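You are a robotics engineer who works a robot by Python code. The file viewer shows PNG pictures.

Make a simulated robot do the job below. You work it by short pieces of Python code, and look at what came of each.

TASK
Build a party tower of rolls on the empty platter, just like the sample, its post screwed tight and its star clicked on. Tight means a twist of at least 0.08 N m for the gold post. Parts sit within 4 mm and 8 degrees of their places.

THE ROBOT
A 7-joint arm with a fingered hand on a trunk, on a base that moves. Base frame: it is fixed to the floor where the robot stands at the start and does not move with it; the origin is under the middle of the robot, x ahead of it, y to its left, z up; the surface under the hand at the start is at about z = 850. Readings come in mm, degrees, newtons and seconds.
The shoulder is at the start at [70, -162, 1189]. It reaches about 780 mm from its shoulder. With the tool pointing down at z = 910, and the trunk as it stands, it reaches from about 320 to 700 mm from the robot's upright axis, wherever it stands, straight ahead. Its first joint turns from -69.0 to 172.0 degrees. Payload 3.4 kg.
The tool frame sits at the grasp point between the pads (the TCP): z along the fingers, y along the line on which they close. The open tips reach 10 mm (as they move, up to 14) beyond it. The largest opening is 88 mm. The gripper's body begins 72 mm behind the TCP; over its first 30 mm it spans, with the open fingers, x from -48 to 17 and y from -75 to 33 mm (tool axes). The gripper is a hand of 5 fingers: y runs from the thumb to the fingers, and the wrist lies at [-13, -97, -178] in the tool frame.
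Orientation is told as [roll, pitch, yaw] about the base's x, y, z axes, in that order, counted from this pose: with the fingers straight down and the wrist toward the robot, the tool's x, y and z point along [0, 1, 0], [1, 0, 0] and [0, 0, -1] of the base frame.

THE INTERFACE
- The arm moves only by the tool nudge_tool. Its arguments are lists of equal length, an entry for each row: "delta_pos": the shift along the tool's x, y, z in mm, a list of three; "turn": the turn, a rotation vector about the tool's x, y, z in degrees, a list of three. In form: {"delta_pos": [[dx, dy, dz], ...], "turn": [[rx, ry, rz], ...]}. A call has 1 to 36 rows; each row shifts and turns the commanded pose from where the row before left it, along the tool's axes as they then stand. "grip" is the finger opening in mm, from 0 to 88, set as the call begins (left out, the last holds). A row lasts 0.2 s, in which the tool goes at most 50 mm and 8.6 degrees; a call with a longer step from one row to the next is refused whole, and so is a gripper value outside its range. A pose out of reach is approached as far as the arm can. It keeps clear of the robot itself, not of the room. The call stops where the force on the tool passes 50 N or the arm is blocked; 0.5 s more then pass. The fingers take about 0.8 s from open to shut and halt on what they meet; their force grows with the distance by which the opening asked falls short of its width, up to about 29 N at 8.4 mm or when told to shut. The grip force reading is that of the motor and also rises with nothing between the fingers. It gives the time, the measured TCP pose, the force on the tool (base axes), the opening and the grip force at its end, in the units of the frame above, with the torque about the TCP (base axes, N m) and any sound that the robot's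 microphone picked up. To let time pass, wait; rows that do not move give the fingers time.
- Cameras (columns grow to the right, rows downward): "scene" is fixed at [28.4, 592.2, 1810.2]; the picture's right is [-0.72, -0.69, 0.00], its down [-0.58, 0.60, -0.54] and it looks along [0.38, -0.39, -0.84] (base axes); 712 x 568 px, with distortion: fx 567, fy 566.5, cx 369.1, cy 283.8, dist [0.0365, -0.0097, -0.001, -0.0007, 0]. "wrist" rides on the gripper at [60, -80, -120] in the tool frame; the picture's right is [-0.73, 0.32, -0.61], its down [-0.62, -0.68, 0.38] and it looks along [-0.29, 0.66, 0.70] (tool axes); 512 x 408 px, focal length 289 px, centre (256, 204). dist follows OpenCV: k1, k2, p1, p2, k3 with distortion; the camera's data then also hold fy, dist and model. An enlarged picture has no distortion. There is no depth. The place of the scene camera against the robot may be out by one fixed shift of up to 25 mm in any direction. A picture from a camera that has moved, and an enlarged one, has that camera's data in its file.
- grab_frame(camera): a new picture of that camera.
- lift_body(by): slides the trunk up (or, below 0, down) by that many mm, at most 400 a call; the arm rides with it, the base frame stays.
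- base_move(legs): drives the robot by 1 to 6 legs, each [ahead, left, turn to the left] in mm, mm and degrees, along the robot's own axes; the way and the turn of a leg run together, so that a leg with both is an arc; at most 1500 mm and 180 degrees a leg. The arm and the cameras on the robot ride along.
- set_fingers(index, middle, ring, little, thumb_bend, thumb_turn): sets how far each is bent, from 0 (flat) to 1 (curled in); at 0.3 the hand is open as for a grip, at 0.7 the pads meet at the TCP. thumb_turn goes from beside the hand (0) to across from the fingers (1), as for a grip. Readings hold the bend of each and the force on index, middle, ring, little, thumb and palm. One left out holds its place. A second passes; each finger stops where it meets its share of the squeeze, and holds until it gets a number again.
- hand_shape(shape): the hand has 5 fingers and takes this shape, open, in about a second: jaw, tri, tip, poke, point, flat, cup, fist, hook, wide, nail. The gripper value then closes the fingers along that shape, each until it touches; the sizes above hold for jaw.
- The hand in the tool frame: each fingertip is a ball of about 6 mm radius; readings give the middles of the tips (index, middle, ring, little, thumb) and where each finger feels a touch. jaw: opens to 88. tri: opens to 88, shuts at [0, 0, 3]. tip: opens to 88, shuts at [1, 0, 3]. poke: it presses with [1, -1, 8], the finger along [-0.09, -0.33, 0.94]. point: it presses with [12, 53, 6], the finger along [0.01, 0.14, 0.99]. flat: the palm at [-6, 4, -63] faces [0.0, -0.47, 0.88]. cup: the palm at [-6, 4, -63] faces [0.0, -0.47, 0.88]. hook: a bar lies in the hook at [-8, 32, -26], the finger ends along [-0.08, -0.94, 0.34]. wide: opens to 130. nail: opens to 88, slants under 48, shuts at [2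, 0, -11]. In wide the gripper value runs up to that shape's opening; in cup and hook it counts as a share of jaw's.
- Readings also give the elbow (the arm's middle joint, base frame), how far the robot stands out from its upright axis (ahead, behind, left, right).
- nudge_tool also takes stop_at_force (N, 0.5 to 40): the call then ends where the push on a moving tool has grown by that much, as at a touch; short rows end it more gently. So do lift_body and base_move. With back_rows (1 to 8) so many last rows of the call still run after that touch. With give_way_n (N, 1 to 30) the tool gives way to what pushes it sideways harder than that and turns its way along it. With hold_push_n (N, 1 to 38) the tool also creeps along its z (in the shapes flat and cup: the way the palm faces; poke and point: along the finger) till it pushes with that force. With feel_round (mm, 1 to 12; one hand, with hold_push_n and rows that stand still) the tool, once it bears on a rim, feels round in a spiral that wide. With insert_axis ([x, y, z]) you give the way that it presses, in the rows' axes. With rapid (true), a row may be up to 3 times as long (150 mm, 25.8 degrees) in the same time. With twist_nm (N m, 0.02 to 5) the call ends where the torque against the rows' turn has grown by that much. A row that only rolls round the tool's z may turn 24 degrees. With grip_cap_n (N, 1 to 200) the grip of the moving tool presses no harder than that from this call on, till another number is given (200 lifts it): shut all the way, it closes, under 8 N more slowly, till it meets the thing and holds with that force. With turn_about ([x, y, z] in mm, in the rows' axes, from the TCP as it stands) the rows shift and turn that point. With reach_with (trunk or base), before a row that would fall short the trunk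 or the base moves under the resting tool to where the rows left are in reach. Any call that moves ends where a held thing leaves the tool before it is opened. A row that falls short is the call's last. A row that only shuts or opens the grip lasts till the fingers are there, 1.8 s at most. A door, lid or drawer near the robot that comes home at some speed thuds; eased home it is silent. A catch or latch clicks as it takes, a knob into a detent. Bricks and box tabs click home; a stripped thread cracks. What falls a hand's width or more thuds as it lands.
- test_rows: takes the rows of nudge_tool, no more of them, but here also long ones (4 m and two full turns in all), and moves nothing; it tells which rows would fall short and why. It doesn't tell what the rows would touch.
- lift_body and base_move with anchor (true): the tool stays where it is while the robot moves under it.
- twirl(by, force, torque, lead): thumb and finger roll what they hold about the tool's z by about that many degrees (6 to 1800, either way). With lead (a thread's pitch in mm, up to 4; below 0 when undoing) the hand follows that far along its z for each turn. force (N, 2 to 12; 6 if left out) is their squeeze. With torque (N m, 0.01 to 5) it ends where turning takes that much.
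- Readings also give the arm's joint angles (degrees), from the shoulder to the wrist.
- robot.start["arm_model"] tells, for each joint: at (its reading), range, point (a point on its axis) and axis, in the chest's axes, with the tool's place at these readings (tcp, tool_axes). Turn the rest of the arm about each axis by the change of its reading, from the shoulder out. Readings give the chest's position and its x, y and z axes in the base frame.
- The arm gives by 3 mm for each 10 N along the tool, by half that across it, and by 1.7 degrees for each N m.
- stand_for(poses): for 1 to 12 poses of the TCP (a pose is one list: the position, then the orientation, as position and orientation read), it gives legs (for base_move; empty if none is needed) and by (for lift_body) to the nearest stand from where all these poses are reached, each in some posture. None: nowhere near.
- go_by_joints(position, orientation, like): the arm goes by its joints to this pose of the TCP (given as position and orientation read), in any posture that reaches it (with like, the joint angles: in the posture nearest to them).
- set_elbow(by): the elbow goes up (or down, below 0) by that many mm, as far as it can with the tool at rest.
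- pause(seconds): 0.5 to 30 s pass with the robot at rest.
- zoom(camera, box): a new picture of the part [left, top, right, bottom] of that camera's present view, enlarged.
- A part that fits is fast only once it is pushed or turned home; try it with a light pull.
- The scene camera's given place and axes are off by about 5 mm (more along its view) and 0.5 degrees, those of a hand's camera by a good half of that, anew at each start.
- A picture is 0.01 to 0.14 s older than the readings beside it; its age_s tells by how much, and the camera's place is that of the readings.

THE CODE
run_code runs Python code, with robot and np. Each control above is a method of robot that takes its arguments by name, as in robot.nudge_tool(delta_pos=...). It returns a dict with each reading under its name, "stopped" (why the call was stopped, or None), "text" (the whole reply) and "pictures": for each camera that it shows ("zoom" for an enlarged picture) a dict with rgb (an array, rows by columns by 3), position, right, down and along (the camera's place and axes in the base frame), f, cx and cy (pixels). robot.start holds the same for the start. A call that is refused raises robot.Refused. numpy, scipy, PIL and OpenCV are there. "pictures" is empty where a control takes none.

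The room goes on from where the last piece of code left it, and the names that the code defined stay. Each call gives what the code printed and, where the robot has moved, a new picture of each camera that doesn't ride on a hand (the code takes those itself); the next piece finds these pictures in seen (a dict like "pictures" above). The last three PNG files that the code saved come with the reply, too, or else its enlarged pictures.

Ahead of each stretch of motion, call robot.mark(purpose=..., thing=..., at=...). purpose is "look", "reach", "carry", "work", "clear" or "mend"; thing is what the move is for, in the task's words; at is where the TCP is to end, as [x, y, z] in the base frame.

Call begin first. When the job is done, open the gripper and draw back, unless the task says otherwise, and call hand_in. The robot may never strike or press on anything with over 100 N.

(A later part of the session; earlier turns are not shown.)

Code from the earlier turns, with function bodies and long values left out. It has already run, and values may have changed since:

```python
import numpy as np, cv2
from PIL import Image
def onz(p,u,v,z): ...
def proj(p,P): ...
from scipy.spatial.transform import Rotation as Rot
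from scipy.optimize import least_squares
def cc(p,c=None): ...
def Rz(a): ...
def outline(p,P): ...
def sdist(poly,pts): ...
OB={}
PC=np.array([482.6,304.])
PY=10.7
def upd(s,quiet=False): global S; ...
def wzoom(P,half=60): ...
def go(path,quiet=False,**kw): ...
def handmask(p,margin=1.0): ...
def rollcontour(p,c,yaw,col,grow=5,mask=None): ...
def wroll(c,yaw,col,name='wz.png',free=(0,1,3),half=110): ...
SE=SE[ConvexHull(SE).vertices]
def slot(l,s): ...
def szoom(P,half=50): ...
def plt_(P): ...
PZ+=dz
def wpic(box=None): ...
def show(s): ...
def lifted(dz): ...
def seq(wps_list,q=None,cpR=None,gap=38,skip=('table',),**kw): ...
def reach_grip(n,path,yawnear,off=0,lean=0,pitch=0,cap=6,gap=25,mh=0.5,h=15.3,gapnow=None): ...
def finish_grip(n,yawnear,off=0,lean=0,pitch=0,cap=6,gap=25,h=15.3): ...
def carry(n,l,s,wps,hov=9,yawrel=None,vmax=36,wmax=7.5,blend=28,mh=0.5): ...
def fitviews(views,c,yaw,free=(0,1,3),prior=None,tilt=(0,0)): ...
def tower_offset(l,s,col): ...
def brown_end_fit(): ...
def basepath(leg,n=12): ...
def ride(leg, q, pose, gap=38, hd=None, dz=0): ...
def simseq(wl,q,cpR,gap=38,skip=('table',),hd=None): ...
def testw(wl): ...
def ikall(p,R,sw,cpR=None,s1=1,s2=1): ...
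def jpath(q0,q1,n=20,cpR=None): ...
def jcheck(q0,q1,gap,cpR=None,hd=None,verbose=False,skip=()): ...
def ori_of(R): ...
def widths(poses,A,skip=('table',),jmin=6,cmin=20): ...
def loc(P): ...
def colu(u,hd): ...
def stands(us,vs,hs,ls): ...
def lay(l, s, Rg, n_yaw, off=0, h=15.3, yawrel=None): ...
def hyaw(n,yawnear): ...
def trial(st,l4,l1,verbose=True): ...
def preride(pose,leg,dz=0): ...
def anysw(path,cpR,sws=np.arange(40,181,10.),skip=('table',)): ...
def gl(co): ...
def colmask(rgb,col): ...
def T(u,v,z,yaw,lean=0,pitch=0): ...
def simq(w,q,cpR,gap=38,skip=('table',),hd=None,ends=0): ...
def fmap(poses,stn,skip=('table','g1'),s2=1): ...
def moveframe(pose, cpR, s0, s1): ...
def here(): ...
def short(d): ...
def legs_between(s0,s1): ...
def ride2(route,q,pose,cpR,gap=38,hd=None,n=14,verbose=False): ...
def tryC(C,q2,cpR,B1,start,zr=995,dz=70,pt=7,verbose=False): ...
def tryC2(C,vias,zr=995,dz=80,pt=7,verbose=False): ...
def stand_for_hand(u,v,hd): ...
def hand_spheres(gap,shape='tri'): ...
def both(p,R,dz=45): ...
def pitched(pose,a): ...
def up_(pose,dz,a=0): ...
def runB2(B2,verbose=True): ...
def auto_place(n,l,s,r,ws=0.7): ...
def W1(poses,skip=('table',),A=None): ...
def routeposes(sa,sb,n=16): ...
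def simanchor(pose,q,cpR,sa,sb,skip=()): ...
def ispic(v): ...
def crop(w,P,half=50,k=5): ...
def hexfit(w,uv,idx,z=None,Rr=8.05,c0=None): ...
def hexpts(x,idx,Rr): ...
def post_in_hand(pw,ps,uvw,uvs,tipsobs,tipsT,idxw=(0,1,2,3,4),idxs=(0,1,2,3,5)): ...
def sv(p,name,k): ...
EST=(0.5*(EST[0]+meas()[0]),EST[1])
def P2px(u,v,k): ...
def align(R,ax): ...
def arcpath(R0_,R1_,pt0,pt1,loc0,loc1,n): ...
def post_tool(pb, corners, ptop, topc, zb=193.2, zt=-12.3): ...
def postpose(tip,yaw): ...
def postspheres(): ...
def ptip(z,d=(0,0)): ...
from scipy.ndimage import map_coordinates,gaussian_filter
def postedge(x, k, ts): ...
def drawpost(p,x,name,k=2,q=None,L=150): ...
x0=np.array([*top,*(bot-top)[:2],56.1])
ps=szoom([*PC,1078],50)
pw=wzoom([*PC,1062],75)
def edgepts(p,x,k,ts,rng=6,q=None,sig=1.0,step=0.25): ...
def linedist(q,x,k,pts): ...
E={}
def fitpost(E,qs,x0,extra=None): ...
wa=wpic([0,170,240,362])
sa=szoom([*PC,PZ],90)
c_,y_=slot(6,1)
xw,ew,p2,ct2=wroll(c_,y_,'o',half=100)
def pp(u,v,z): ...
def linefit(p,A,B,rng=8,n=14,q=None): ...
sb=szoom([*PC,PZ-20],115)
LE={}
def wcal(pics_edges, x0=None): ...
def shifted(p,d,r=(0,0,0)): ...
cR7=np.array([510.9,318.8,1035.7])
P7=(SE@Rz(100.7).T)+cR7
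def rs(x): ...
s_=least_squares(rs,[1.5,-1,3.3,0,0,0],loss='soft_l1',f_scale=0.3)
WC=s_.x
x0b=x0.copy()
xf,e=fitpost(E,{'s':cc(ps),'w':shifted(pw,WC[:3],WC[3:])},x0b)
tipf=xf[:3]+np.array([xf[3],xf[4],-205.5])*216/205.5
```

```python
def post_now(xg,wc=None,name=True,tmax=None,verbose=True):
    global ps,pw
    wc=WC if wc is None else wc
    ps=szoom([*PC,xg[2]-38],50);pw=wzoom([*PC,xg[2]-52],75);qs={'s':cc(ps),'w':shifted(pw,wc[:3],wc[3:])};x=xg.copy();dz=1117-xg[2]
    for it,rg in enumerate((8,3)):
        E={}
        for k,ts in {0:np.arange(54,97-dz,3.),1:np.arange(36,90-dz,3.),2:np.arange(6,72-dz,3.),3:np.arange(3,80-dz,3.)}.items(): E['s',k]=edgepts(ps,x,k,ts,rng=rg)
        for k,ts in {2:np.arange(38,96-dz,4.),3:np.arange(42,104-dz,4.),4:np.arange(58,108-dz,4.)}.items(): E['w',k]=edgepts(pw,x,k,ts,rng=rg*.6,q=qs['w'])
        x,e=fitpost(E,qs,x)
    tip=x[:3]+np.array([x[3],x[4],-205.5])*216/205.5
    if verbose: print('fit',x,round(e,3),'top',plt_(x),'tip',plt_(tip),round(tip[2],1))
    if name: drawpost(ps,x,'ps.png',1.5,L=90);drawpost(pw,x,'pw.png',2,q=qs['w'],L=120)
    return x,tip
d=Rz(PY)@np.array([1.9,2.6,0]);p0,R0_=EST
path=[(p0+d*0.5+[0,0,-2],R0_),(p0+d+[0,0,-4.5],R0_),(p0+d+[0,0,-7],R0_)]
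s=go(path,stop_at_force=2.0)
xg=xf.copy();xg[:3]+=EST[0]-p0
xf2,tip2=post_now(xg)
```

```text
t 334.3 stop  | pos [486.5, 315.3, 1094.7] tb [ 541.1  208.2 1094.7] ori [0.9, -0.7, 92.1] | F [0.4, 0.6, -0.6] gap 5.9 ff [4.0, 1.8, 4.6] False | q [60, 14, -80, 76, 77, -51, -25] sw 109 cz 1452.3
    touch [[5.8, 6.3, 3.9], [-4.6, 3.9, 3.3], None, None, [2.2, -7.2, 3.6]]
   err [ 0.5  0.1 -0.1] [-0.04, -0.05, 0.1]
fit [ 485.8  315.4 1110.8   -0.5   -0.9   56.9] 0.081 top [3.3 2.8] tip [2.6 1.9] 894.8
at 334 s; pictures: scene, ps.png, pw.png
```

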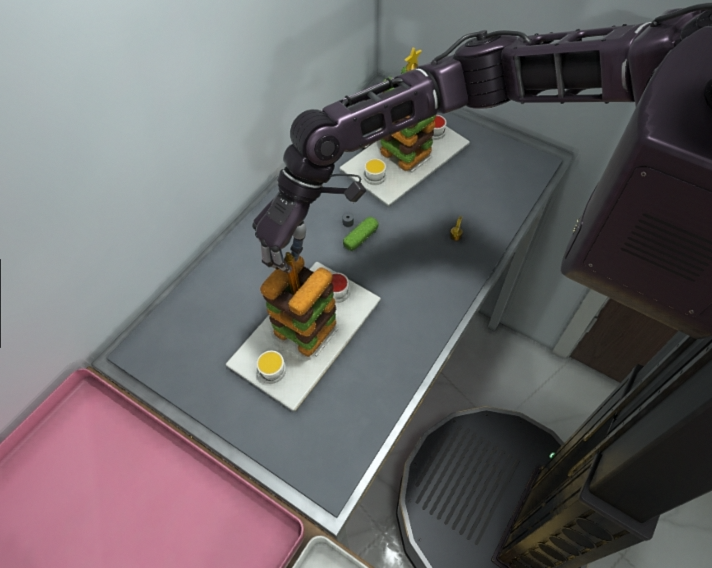

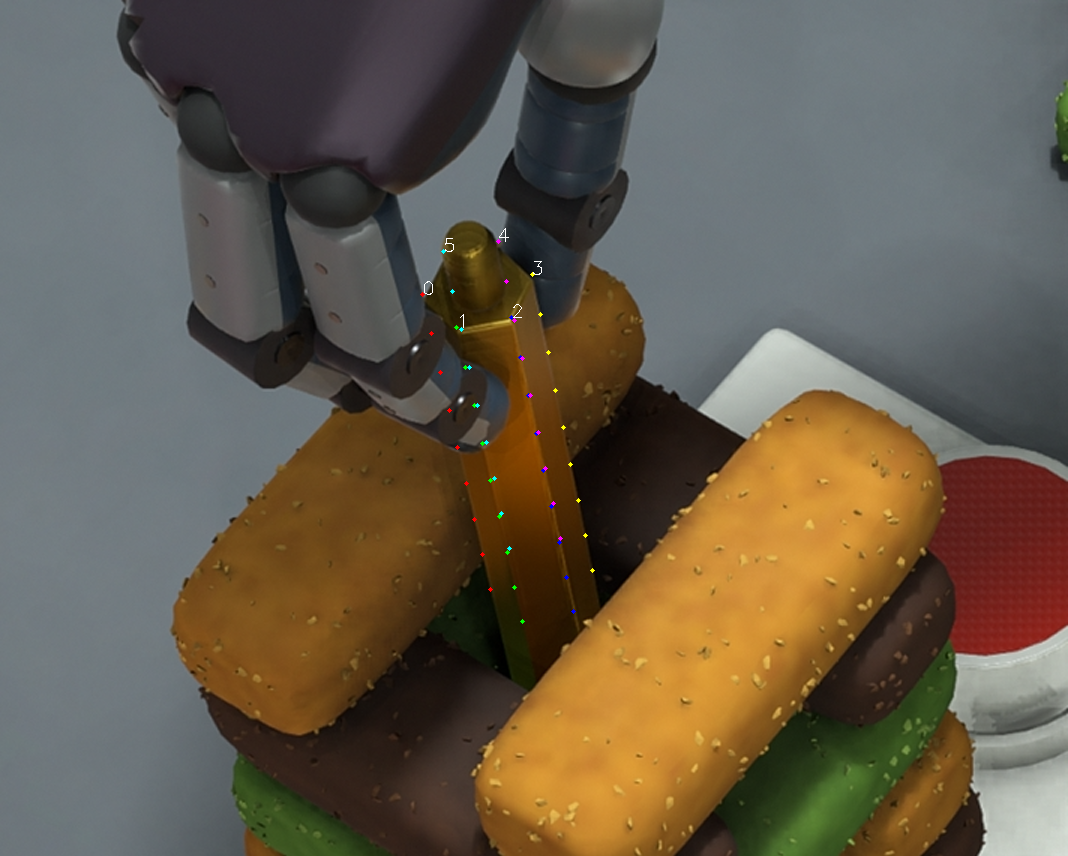

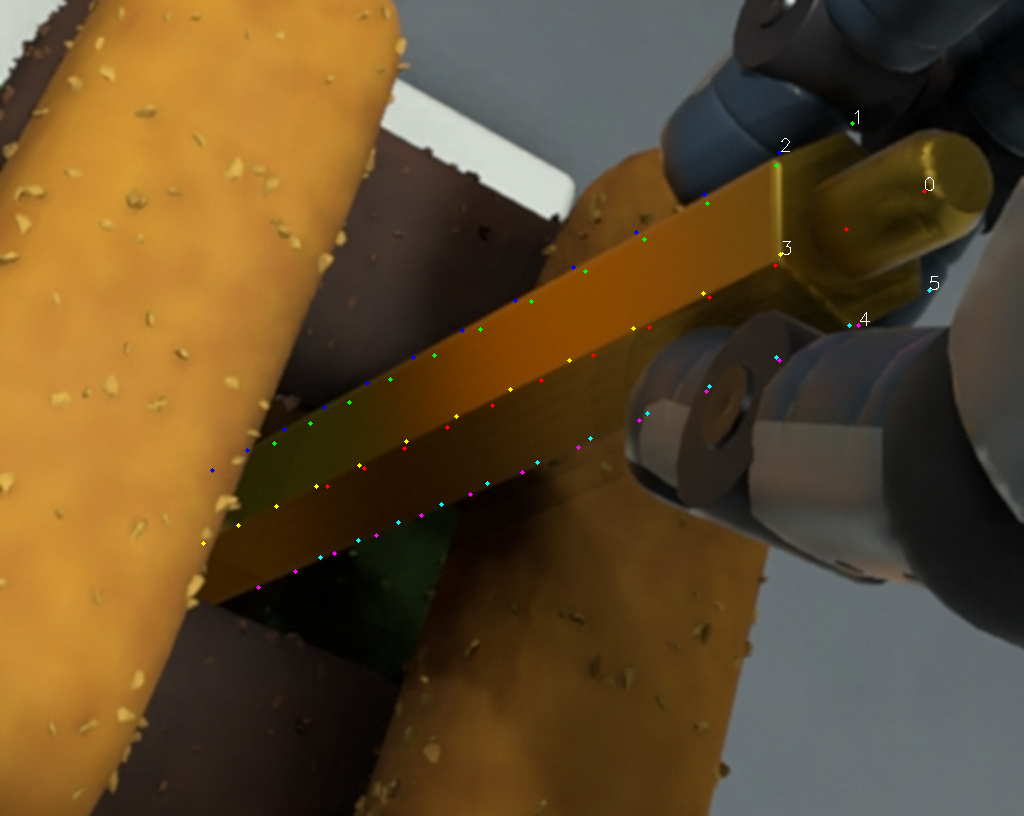

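```python
for t in (0.5,0.6,0.7,0.9):
    upd(robot.pause(seconds=t),True);xf2,tip2=post_now(xf2,name=False);print('   ',S['clock'],S['contact_force'],S['finger forces'],S['fingertips'][1])
```

```text
fit [ 485.8  315.6 1110.8   -0.5   -2.9   56.9] 0.079 top [3.3 3. ] tip [2.3 0.1] 894.8
    334.8 [0.0, 0.2, -1.2] [3.9, 1.8, 0.0, 0.0, 4.7, 0.0] [-7.7, 6.4, 3.0]
fit [ 485.9  315.6 1110.8   -0.8   -2.4   56.8] 0.077 top [3.4 3.1] tip [2.1 0.7] 894.8
    335.4 [0.6, -0.3, -2.0] [3.8, 1.8, 0.0, 0.0, 4.7, 0.0] [-7.7, 6.4, 3.0]
fit [ 485.9  315.6 1110.8   -0.8   -2.1   57. ] 0.075 top [3.4 3. ] tip [2.2 1. ] 894.8
    336.1 [0.1, 0.1, -1.7] [4.0, 1.7, 0.1, 0.0, 4.6, 0.0] [-7.7, 6.4, 3.0]
fit [ 485.8  315.5 1110.8   -0.5   -1.9   56.7] 0.079 top [3.4 3. ] tip [2.5 1.1] 894.8
    337.0 [1.0, 0.2, -0.8] [3.4, 1.7, 0.0, 0.0, 4.2, 0.0] [-7.7, 7.1, 2.3]
at 337 s; pictures: scene, 861_zoom.png, 863_zoom.png, 865_zoom.png
```

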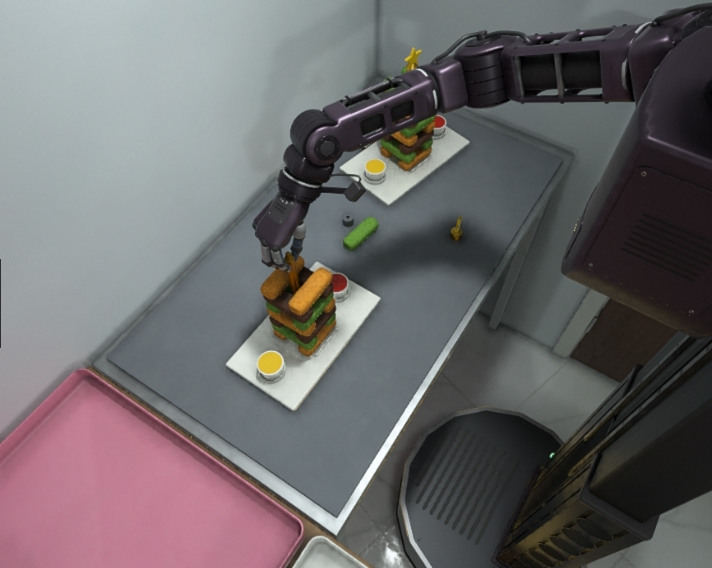

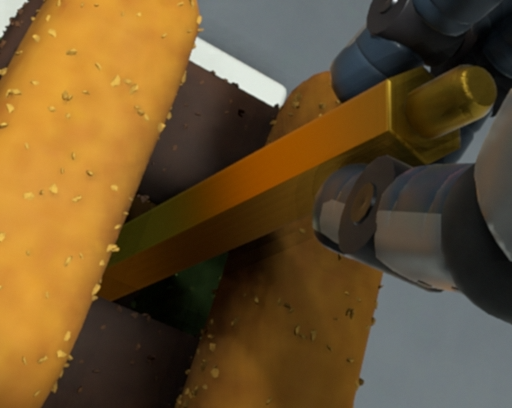

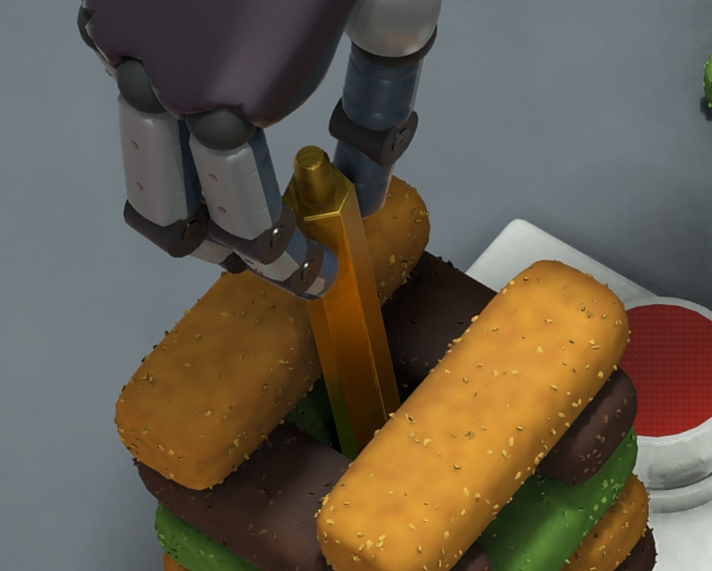

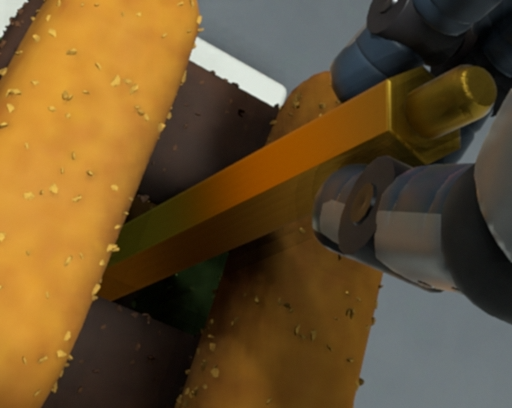

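```python
d=Rz(PY)@np.array([-2.3,-0.9,0]);p0,R0_=EST
path=[(p0+d*f+[0,0,-z],R0_) for f,z in [(0.25,0.5),(0.6,1.2),(0.85,2),(1,2.8),(1,3.6),(1,4.4),(1,5.2),(1,6),(1,7),(1,8),(1,9),(1,10),(1,11),(1,12),(1,13),(1,14),(1,15),(1,16)]]
s=go(path,stop_at_force=2.0)
print(s['stopped'],EST[0]-p0)
xg=xf2.copy();xg[:3]+=EST[0]-p0
xf3,tip3=post_now(xg)
print(S['text'][:600])
```

```text
t 339.8 stop stopped in row 11: the force on the tool changed by as much  | pos [485.0, 314.8, 1089.5] tb [ 539.5  208.  1089.5] ori [0.9, -0.7, 92.1] | F [-0.6, -0.3, -0.3] gap 8.9 ff [3.6, 1.9, 4.7] False | q [60, 14, -81, 76, 78, -50, -26] sw 108 cz 1454.0
    touch [[7.0, 5.6, 3.6], [-5.0, 4.3, 3.2], None, None, [1.8, -6.9, 1.8]]
   err [ 1.   0.5 10.4] [-0.03, -0.07, 0.03]
stopped in row 11: the force on the tool changed by as much as was asked; the commanded pose now lies on the row's line, as far along as the tool got [-1.1 -0.8 -5.6]
fit [ 483.9  313.2 1105.2    4.1    2.8   57.5] 0.055 top [1. 1.] tip [5.7 3.2] 889.2
clock: 339.8
position: [485.0, 314.8, 1089.5]
orientation: [0.9, -0.7, 92.1]
contact_force: [-0.6, -0.3, -0.3]
torque: [-0.02, -0.01, 0.0]
finger_gap: 8.9
gripper_force: 5.0
shape: tri
bend: [0.66, 0.7, 1.0, 1.0, 0.65, 1.0]
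finger forces: [3.6, 1.9, 0.1, 0.0, 4.7, 0.0]
fingertips: [[7.7, 9.3, 4.2], [-7.7, 7.1, 2.3], [-20.9, -2.3, -54.6], [-31.2, -4.0, -59.3], [0.1, -10.7, 2.2]]
touch: [[7.0, 5.6, 3.6], [-5.0, 4.3, 3.2], -, -, [1.8, -6.9, 1.8]]
joint angles: [60.2, 13.8, -80.8, 76.4, 77.6, -50.0, -25.5]
elbow: [404.2, -24.3, 1305.5]
joints allow a turn about the tool's z of: [70.0, -50.0]
trunk
at 340 s; pictures: scene, ps.png, pw.png
```

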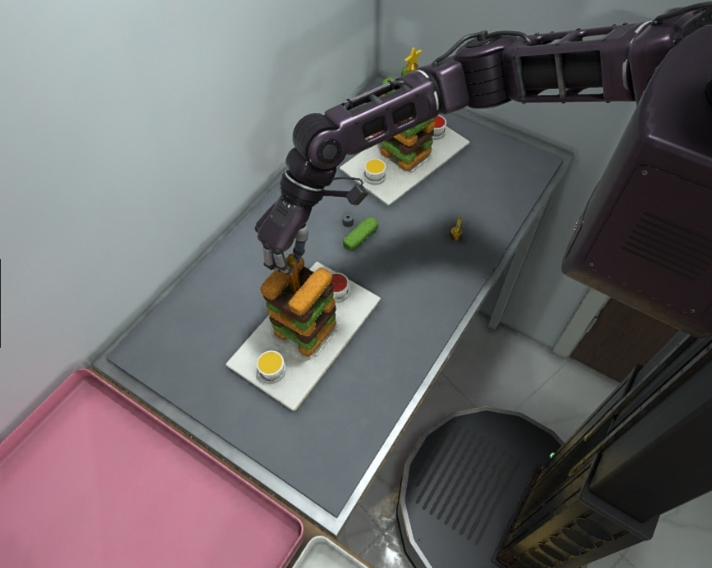

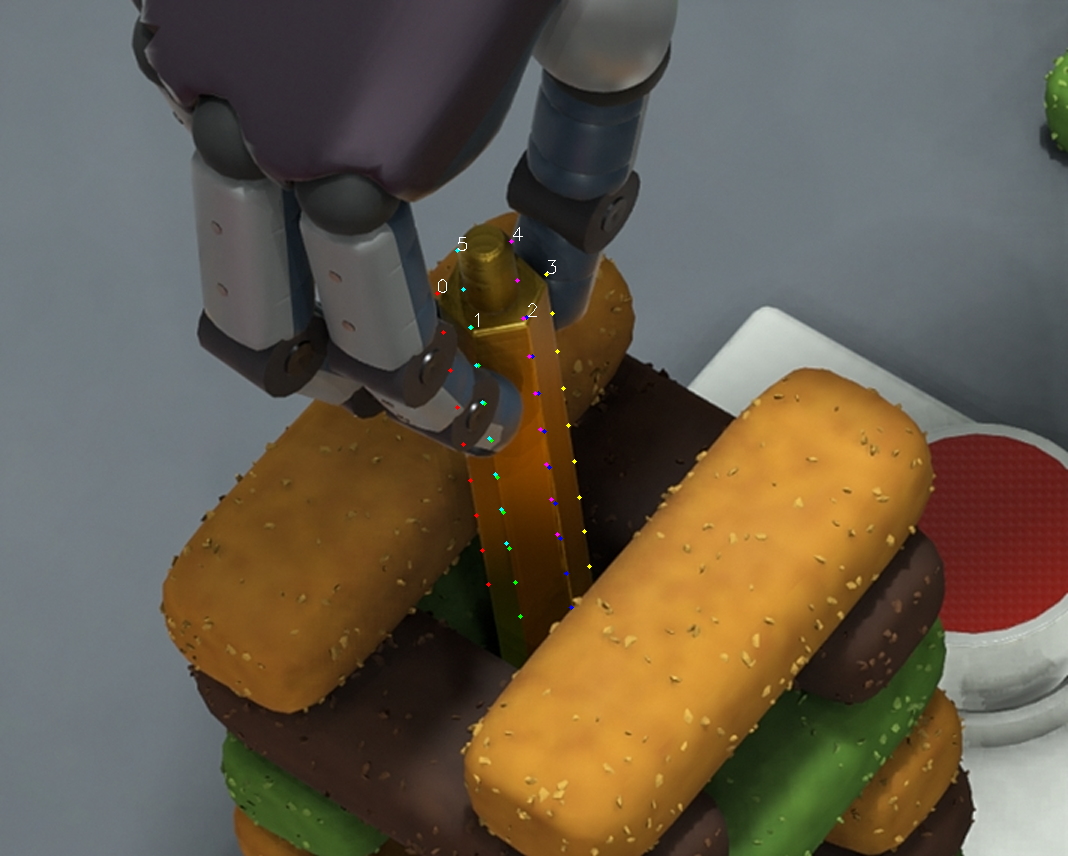

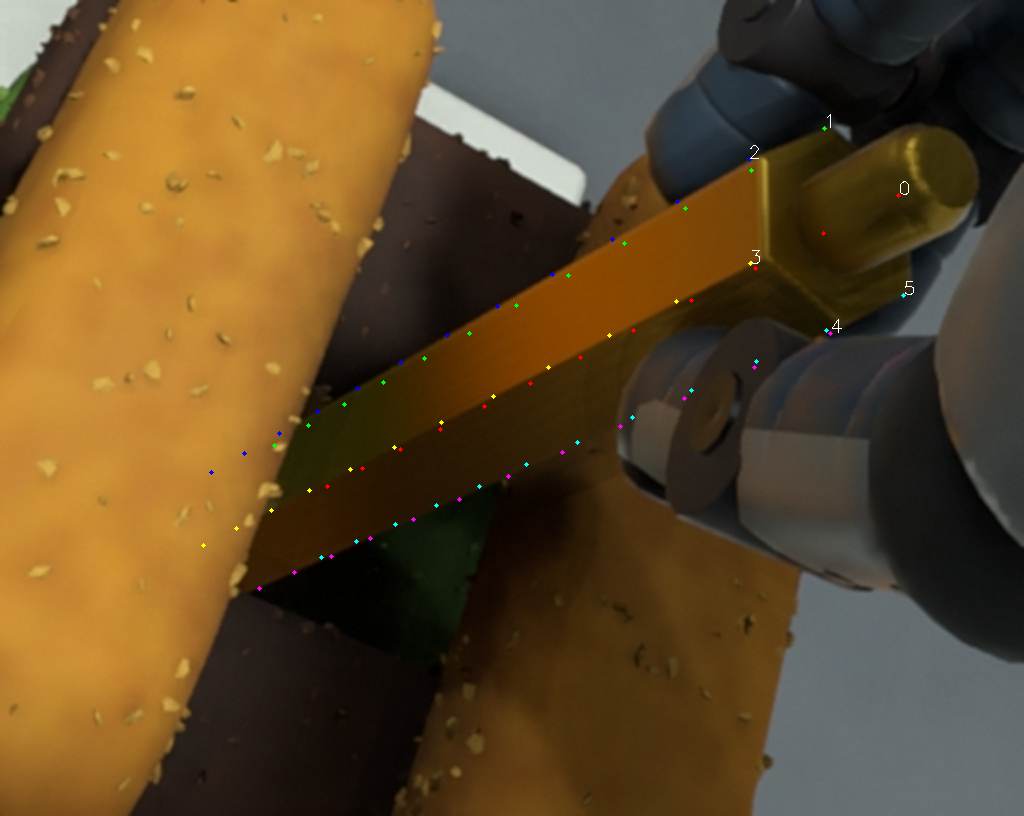

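```python
xf3,tip3=post_now(xf3,name=False)
for t in (0.6,1.5):
    upd(robot.pause(seconds=t),True);xf3,tip3=post_now(xf3,name=(t>1));print('   ',S['clock'],S['position'],S['contact_force'],S['torque'],S['finger forces'],S['fingertips'][:2],S['fingertips'][4])
print(S['text'][-400:])
```

```text
fit [ 483.9  313.2 1105.2    4.1    2.8   57.5] 0.054 top [1. 1.] tip [5.8 3.2] 889.2
fit [ 483.9  313.4 1105.2    4.     2.6   57.5] 0.057 top [1.1 1.2] tip [5.8 3.2] 889.2
    340.4 [485.0, 314.9, 1089.7] [0.1, 0.3, -0.2] [-0.01, 0.01, 0.04] [4.0, 1.3, 0.0, 0.0, 4.6, 0.1] [[7.7, 9.3, 4.2], [-8.7, 7.8, 1.7]] [0.1, -10.7, 2.2]
fit [ 483.8  313.5 1105.2    4.1    2.6   57. ] 0.054 top [1.  1.3] tip [5.7 3.2] 889.2
    341.9 [485.0, 314.9, 1089.7] [0.5, 0.0, -0.5] [0.02, 0.02, 0.02] [4.1, 1.2, 0.1, 0.1, 4.5, 0.1] [[7.7, 9.3, 4.2], [-8.7, 7.8, 1.7]] [0.1, -10.7, 2.2]
.5, 6.1, 3.6], [-5.1, 4.1, 1.3], -, -, [2.5, -7.1, 2.0]]
joint angles: [60.2, 13.8, -80.8, 76.4, 77.6, -50.0, -25.5]
elbow: [404.2, -24.3, 1305.5]
trunk travel left (down, up): [-940.0, 0.0]
robot x, y, heading: [30.2, 119.1, 11.2]
stands out: [541.0, 261.0, 261.0, 277.0]
chest position: [31.4, 114.2, 1454.0]
chest axes: [[0.9809, 0.1947, -0.001], [-0.1947, 0.9809, 0.0009], [0.0012, -0.0006, 1.0]]
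at 342 s; pictures: scene, ps.png, pw.png
```

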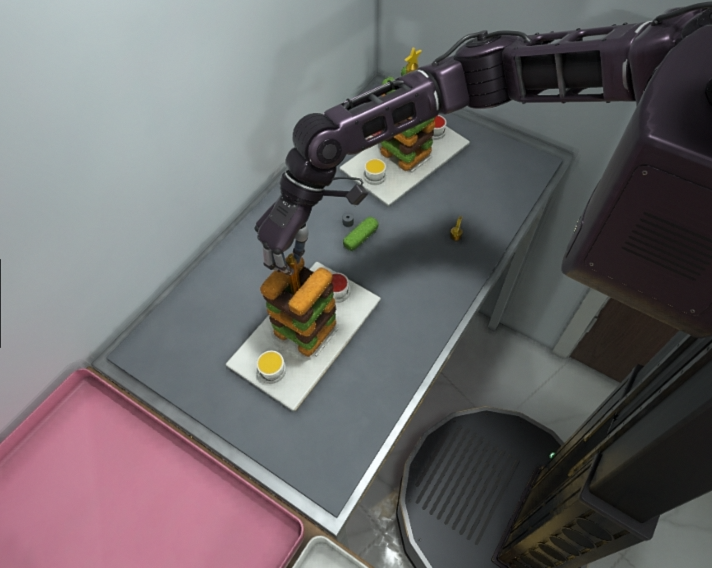

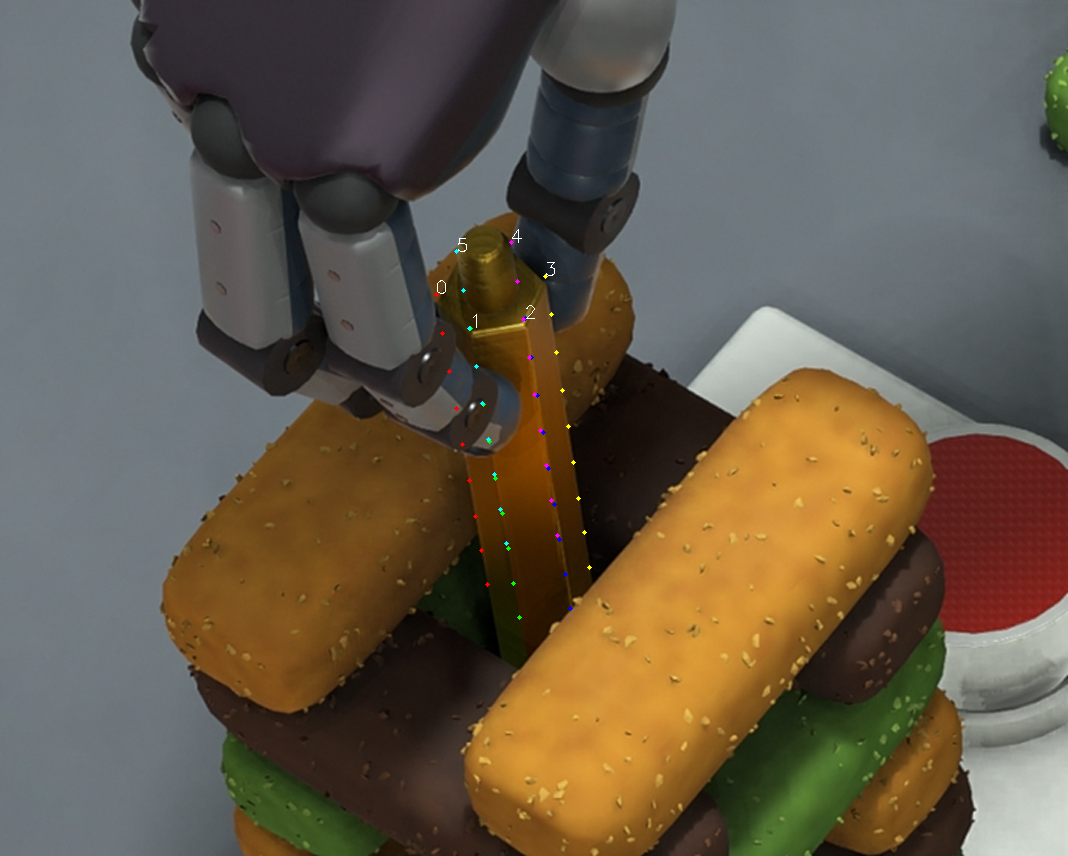

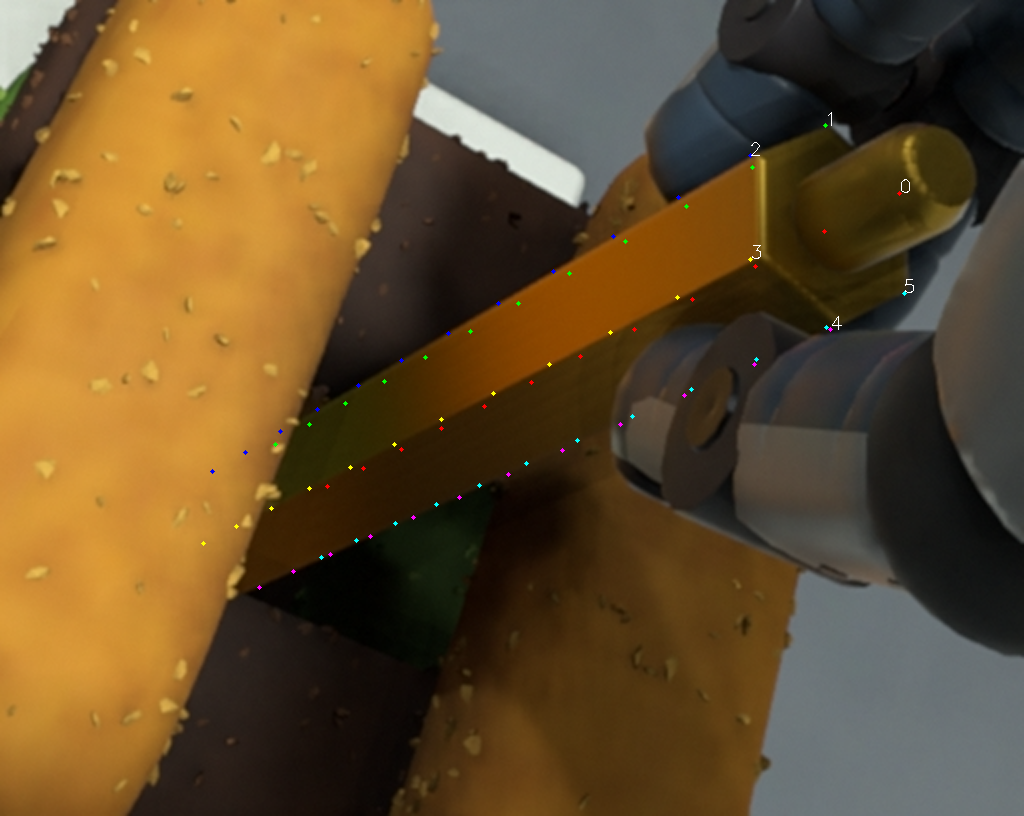

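```python
robot.mark(purpose='mend',thing='gold post',at=(EST[0]+[0,0,3]).round(1).tolist())
p0,R0_=EST
path=[(p0+[0,0,z],R0_) for z in (0.5,1.2,1.9,2.5,3,3,3,3,3,3)]
s=go(path)
xg=xf3.copy();xg[:3]+=EST[0]-p0;xg[3:5]=[1,0]
xf4,tip4=post_now(xg,name=False)
upd(robot.pause(seconds=1.0),True);xf4,tip4=post_now(xf4);print('   ',S['clock'],S['position'],S['contact_force'],S['finger forces'],S['fingertips'][:2],S['fingertips'][4])
```

```text
t 344.0 stop  | pos [484.7, 313.9, 1090.4] tb [ 539.   207.2 1090.4] ori [0.9, -0.7, 92.1] | F [0.8, 0.2, -1.6] gap 7.6 ff [4.0, 1.2, 4.5] False | q [60, 14, -81, 77, 78, -50, -25] sw 108 cz 1454.0
    mean force [-0.32, -0.18, -1.09]
    touch [[6.2, 6.0, 4.2], [-5.1, 3.9, 2.1], None, None, [2.3, -6.4, 2.6]]
   err [-0.9 -0.7 -1.6] [0.01, 0.08, 0.03]
fit [ 483.9  313.9 1107.7    0.7   -1.1   57. ] 0.064 top [1.1 1.7] tip [1.6 0.5] 891.7
fit [ 483.9  313.9 1107.7    0.6   -1.1   57. ] 0.067 top [1.1 1.7] tip [1.5 0.4] 891.7
    345.0 [484.7, 313.9, 1090.4] [-0.5, 0.4, -1.8] [4.0, 1.2, 0.1, 0.1, 4.5, 0.0] [[7.7, 9.3, 4.2], [-8.7, 7.8, 1.7]] [0.1, -10.7, 2.2]
at 345 s; pictures: scene, ps.png, pw.png
```

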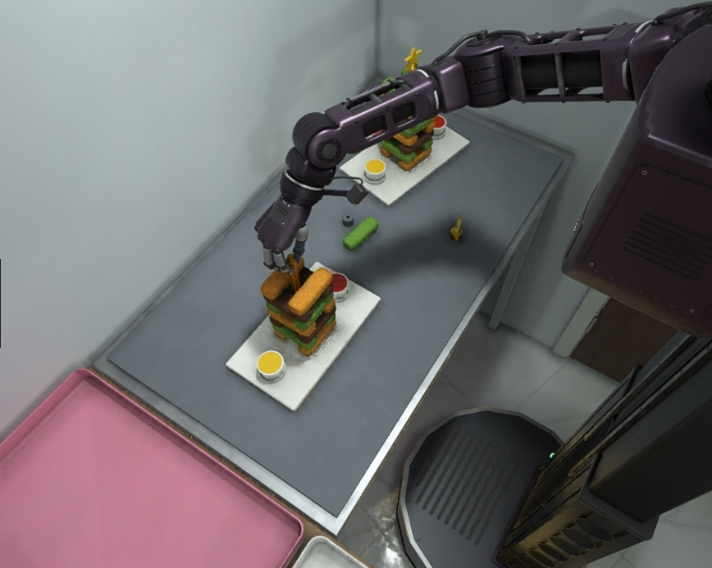

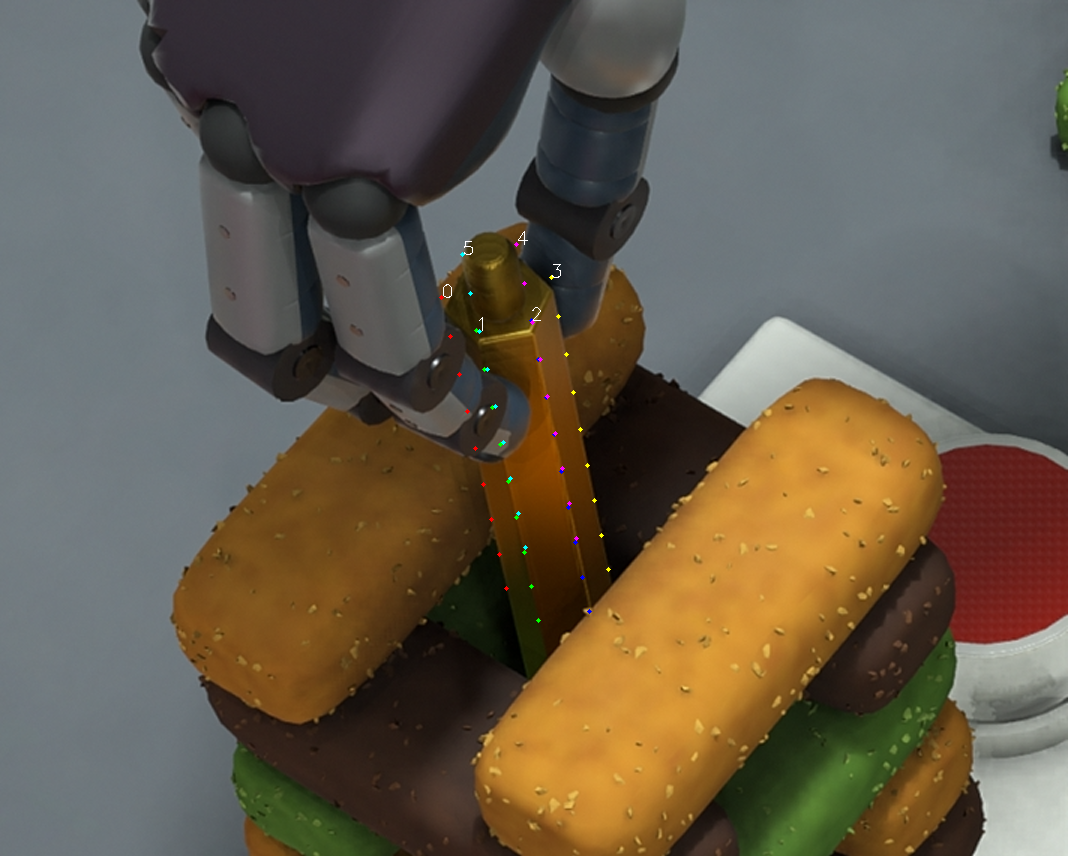

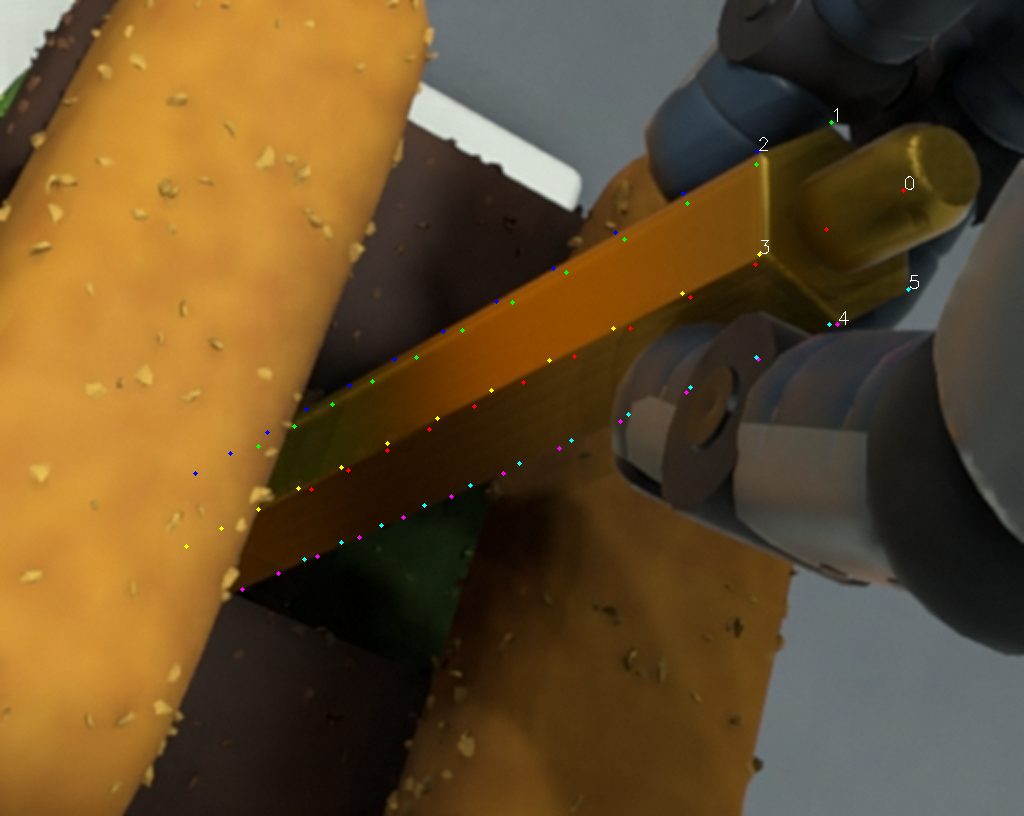

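```python
def wcalib(x0=None,show=False):
    x0=WC if x0 is None else x0
    wa=wpic([0,170,240,362]);p2=wzoom(cR7,100);x=np.array(x0,float)
    for it in range(2):
        q=shifted(wa,x[:3],x[3:6]);rg=7 if it==0 else 3
        ne=linefit(wa,pp(-80,120,PZ-2),pp(-80,-20,PZ-2),rng=rg,n=8,q=q)
        le=np.vstack([linefit(wa,pp(-70,140,PZ-1),pp(-40,140,PZ-1),rng=rg,n=3,q=q),linefit(wa,pp(48,140,PZ-1),pp(70,140,PZ-1),rng=rg,n=3,q=q)])
        ct=rollcontour(p2,cR7-x[:3],100.7,'o',mask=handmask(p2))
        ctn=rollcontour(wa,cN7-x[:3],100.8,'o')
        def rs(x):
            q=shifted(wa,x[:3],x[3:6]);r=[plt_(onz(q,u,v,PZ-2))[0]+79.9 for u,v in ne]+[plt_(onz(q,u,v,PZ-1))[1]-140.1 for u,v in le]
            q2=shifted(p2,x[:3],x[3:6]);d=sdist(outline(q2,P7),ct)*200/q2['f']+0.2;r+=list(np.clip(d,-2,2)*0.3)
            d=sdist(outline(q,N7),ctn)*190/q['f']+0.2;r+=list(np.clip(d,-2,2)*0.3)
            return np.r_[r,(x[3:6]-[-0.1,0.2,0.2])*1.5]
        s_=least_squares(rs,x,loss='cauchy',f_scale=0.3);x=s_.x
    if show:
        q=shifted(wa,x[:3],x[3:6]);im=cv2.resize(wa['rgb'],None,fx=2,fy=2,interpolation=cv2.INTER_CUBIC).copy()
        for pts in (ne,le,ctn):
            for u,v in pts*2+.5: cv2.circle(im,(int(u),int(v)),2,(0,255,255),-1)
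        for P in (P7,N7): cv2.polylines(im,[(outline(q,P)*2+.5).astype(np.int32)],True,(255,0,255),1)
        Image.fromarray(im).save('wa.png')
    return x,np.median(np.abs(s_.fun))
cN7=np.array([455.3,306.,1035.7]);N7=(SE@Rz(100.8).T)+cN7
WC2,e=wcalib(show=True);print(WC2.round(2),e)
xg=xf4.copy();xg[2]+=WC2[2]-WC[2]
xf4b,tip4=post_now(xg,WC2)
```

```text
[1.8 0.2 1.5 0.  0.1 0.1] 0.13344653029378
fit [ 482.9  314.5 1105.7    0.5   -1.1   57.3] 0.059 top [0.3 2.5] tip [0.6 1.3] 889.7
at 345 s; pictures: wa.png, ps.png, pw.png
```

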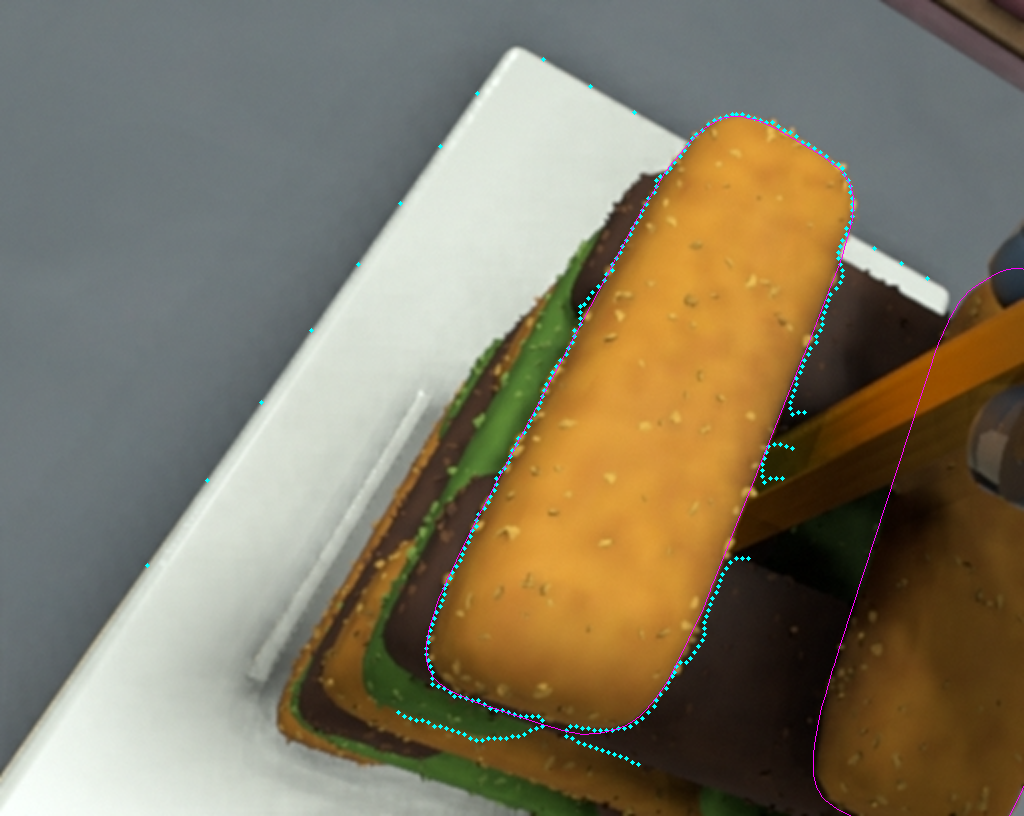

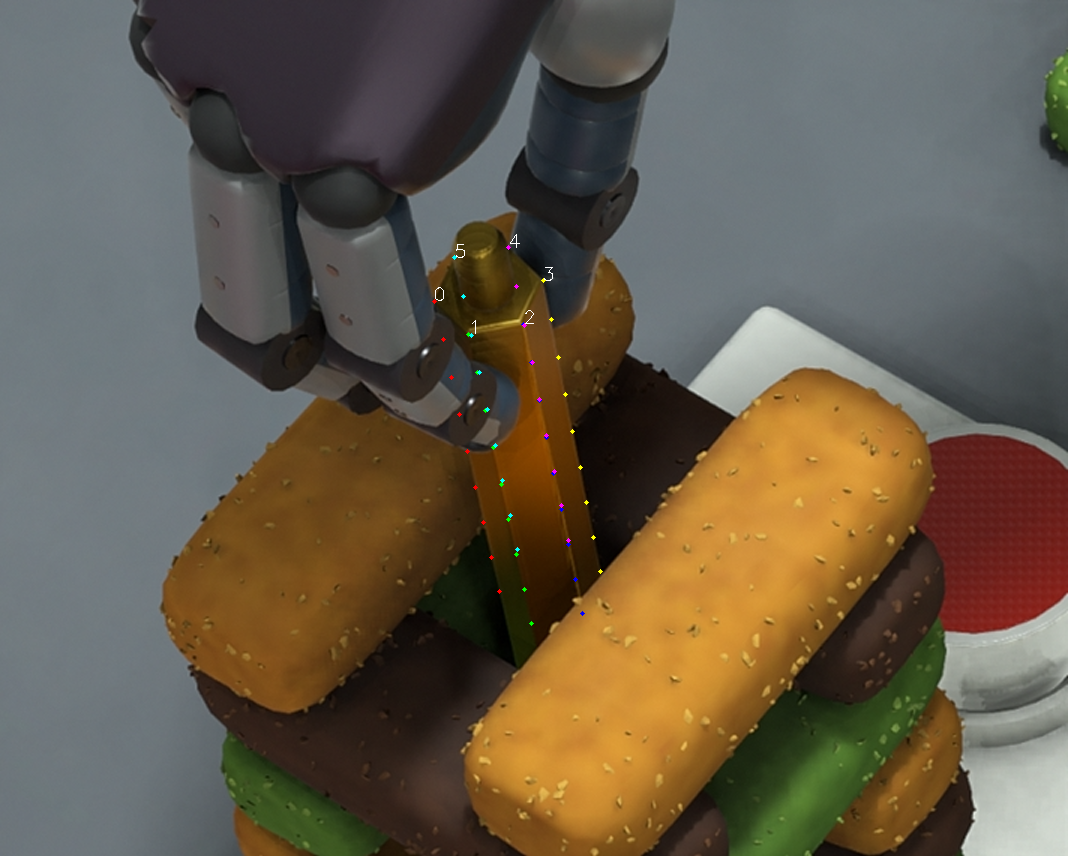

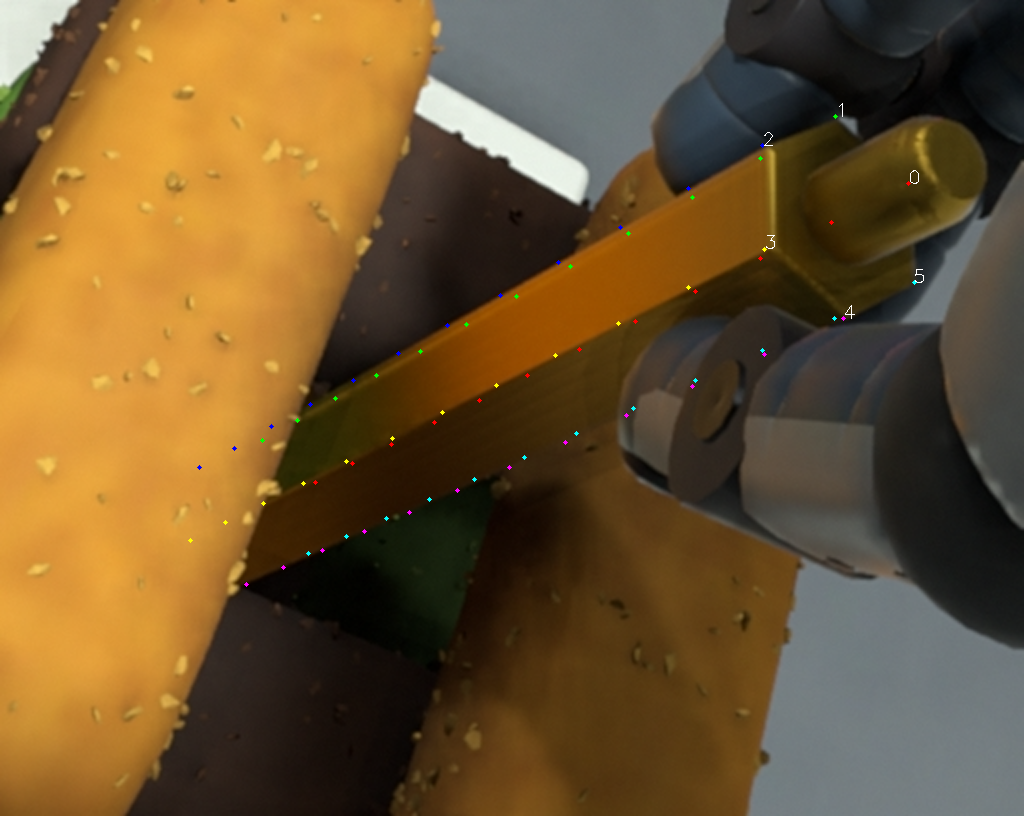

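```python
robot.mark(purpose='carry',thing='gold post',at=(EST[0]+[0,-1,-4]).round(1).tolist())
d=Rz(PY)@np.array([-0.5,-1.3,0]);p0,R0_=EST
path=[(p0+d*f+[0,0,-z],R0_) for f,z in [(0.15,0),(0.4,0),(0.7,0),(0.9,0),(1,0.1),(1,0.2),(1,0.4),(1,0.7),(1,1.0),(1,1.4),(1,1.8),(1,2.2),(1,2.6),(1,3),(1,3),(1,3),(1,3),(1,3)]]
s=go(path)
def post_meas(xprev,dp,name=True):
    global WC2
    WC2,e=wcalib(WC2);print('wc',WC2.round(2));xg=xprev.copy();xg[:3]+=dp
    x,tip=post_now(xg,WC2,name=False)
    # height of the hex top from its edge 1-2 in the scene picture
    zs=[]
    f=gaussian_filter(ps['rgb'].astype(float)[...,1],0.8);A,B=postedge(x,1,[0.])[0],postedge(x,2,[0.])[0];dz=np.arange(-5,5,.1)
    pr=[map_coordinates(f,proj(cc(ps),np.linspace(A,B,9)[3:8]+[0,0,z])[:,::-1].T,order=1).mean() for z in dz];z=dz[np.argmax(pr)];x[2]+=z
    x,tip=post_now(x,WC2,name=name);return x,tip
xf5,tip5=post_meas(xf4b,d+[0,0,-3])
```

```text
t 348.7 stop  | pos [485.0, 313.2, 1087.2] tb [ 539.2  206.5 1087.2] ori [0.9, -0.7, 92.1] | F [0.0, 0.9, -0.8] gap 7.6 ff [4.0, 1.1, 4.5] False | q [60, 14, -81, 76, 78, -50, -26] sw 108 cz 1454.0
    mean force [0.01, 0.21, -0.75]
    touch [[6.6, 6.1, 3.6], [-5.1, 3.8, 1.5], None, None, [1.7, -6.1, 1.8]]
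   err [ 1.1 -0.1 -0.9] [-0.02, 0.0, 0.03]
wc [ 2.1 -0.3  1.8  0.   0.1  0.1]
fit [ 483.5  312.7 1102.7    0.2   -1.1   57.2] 0.065 top [0.6 0.6] tip [ 0.6 -0.6] 886.7
fit [ 483.5  312.7 1103.8    0.2   -1.2   56.9] 0.058 top [0.6 0.6] tip [ 0.6 -0.6] 887.8
at 349 s; pictures: scene, ps.png, pw.png
```

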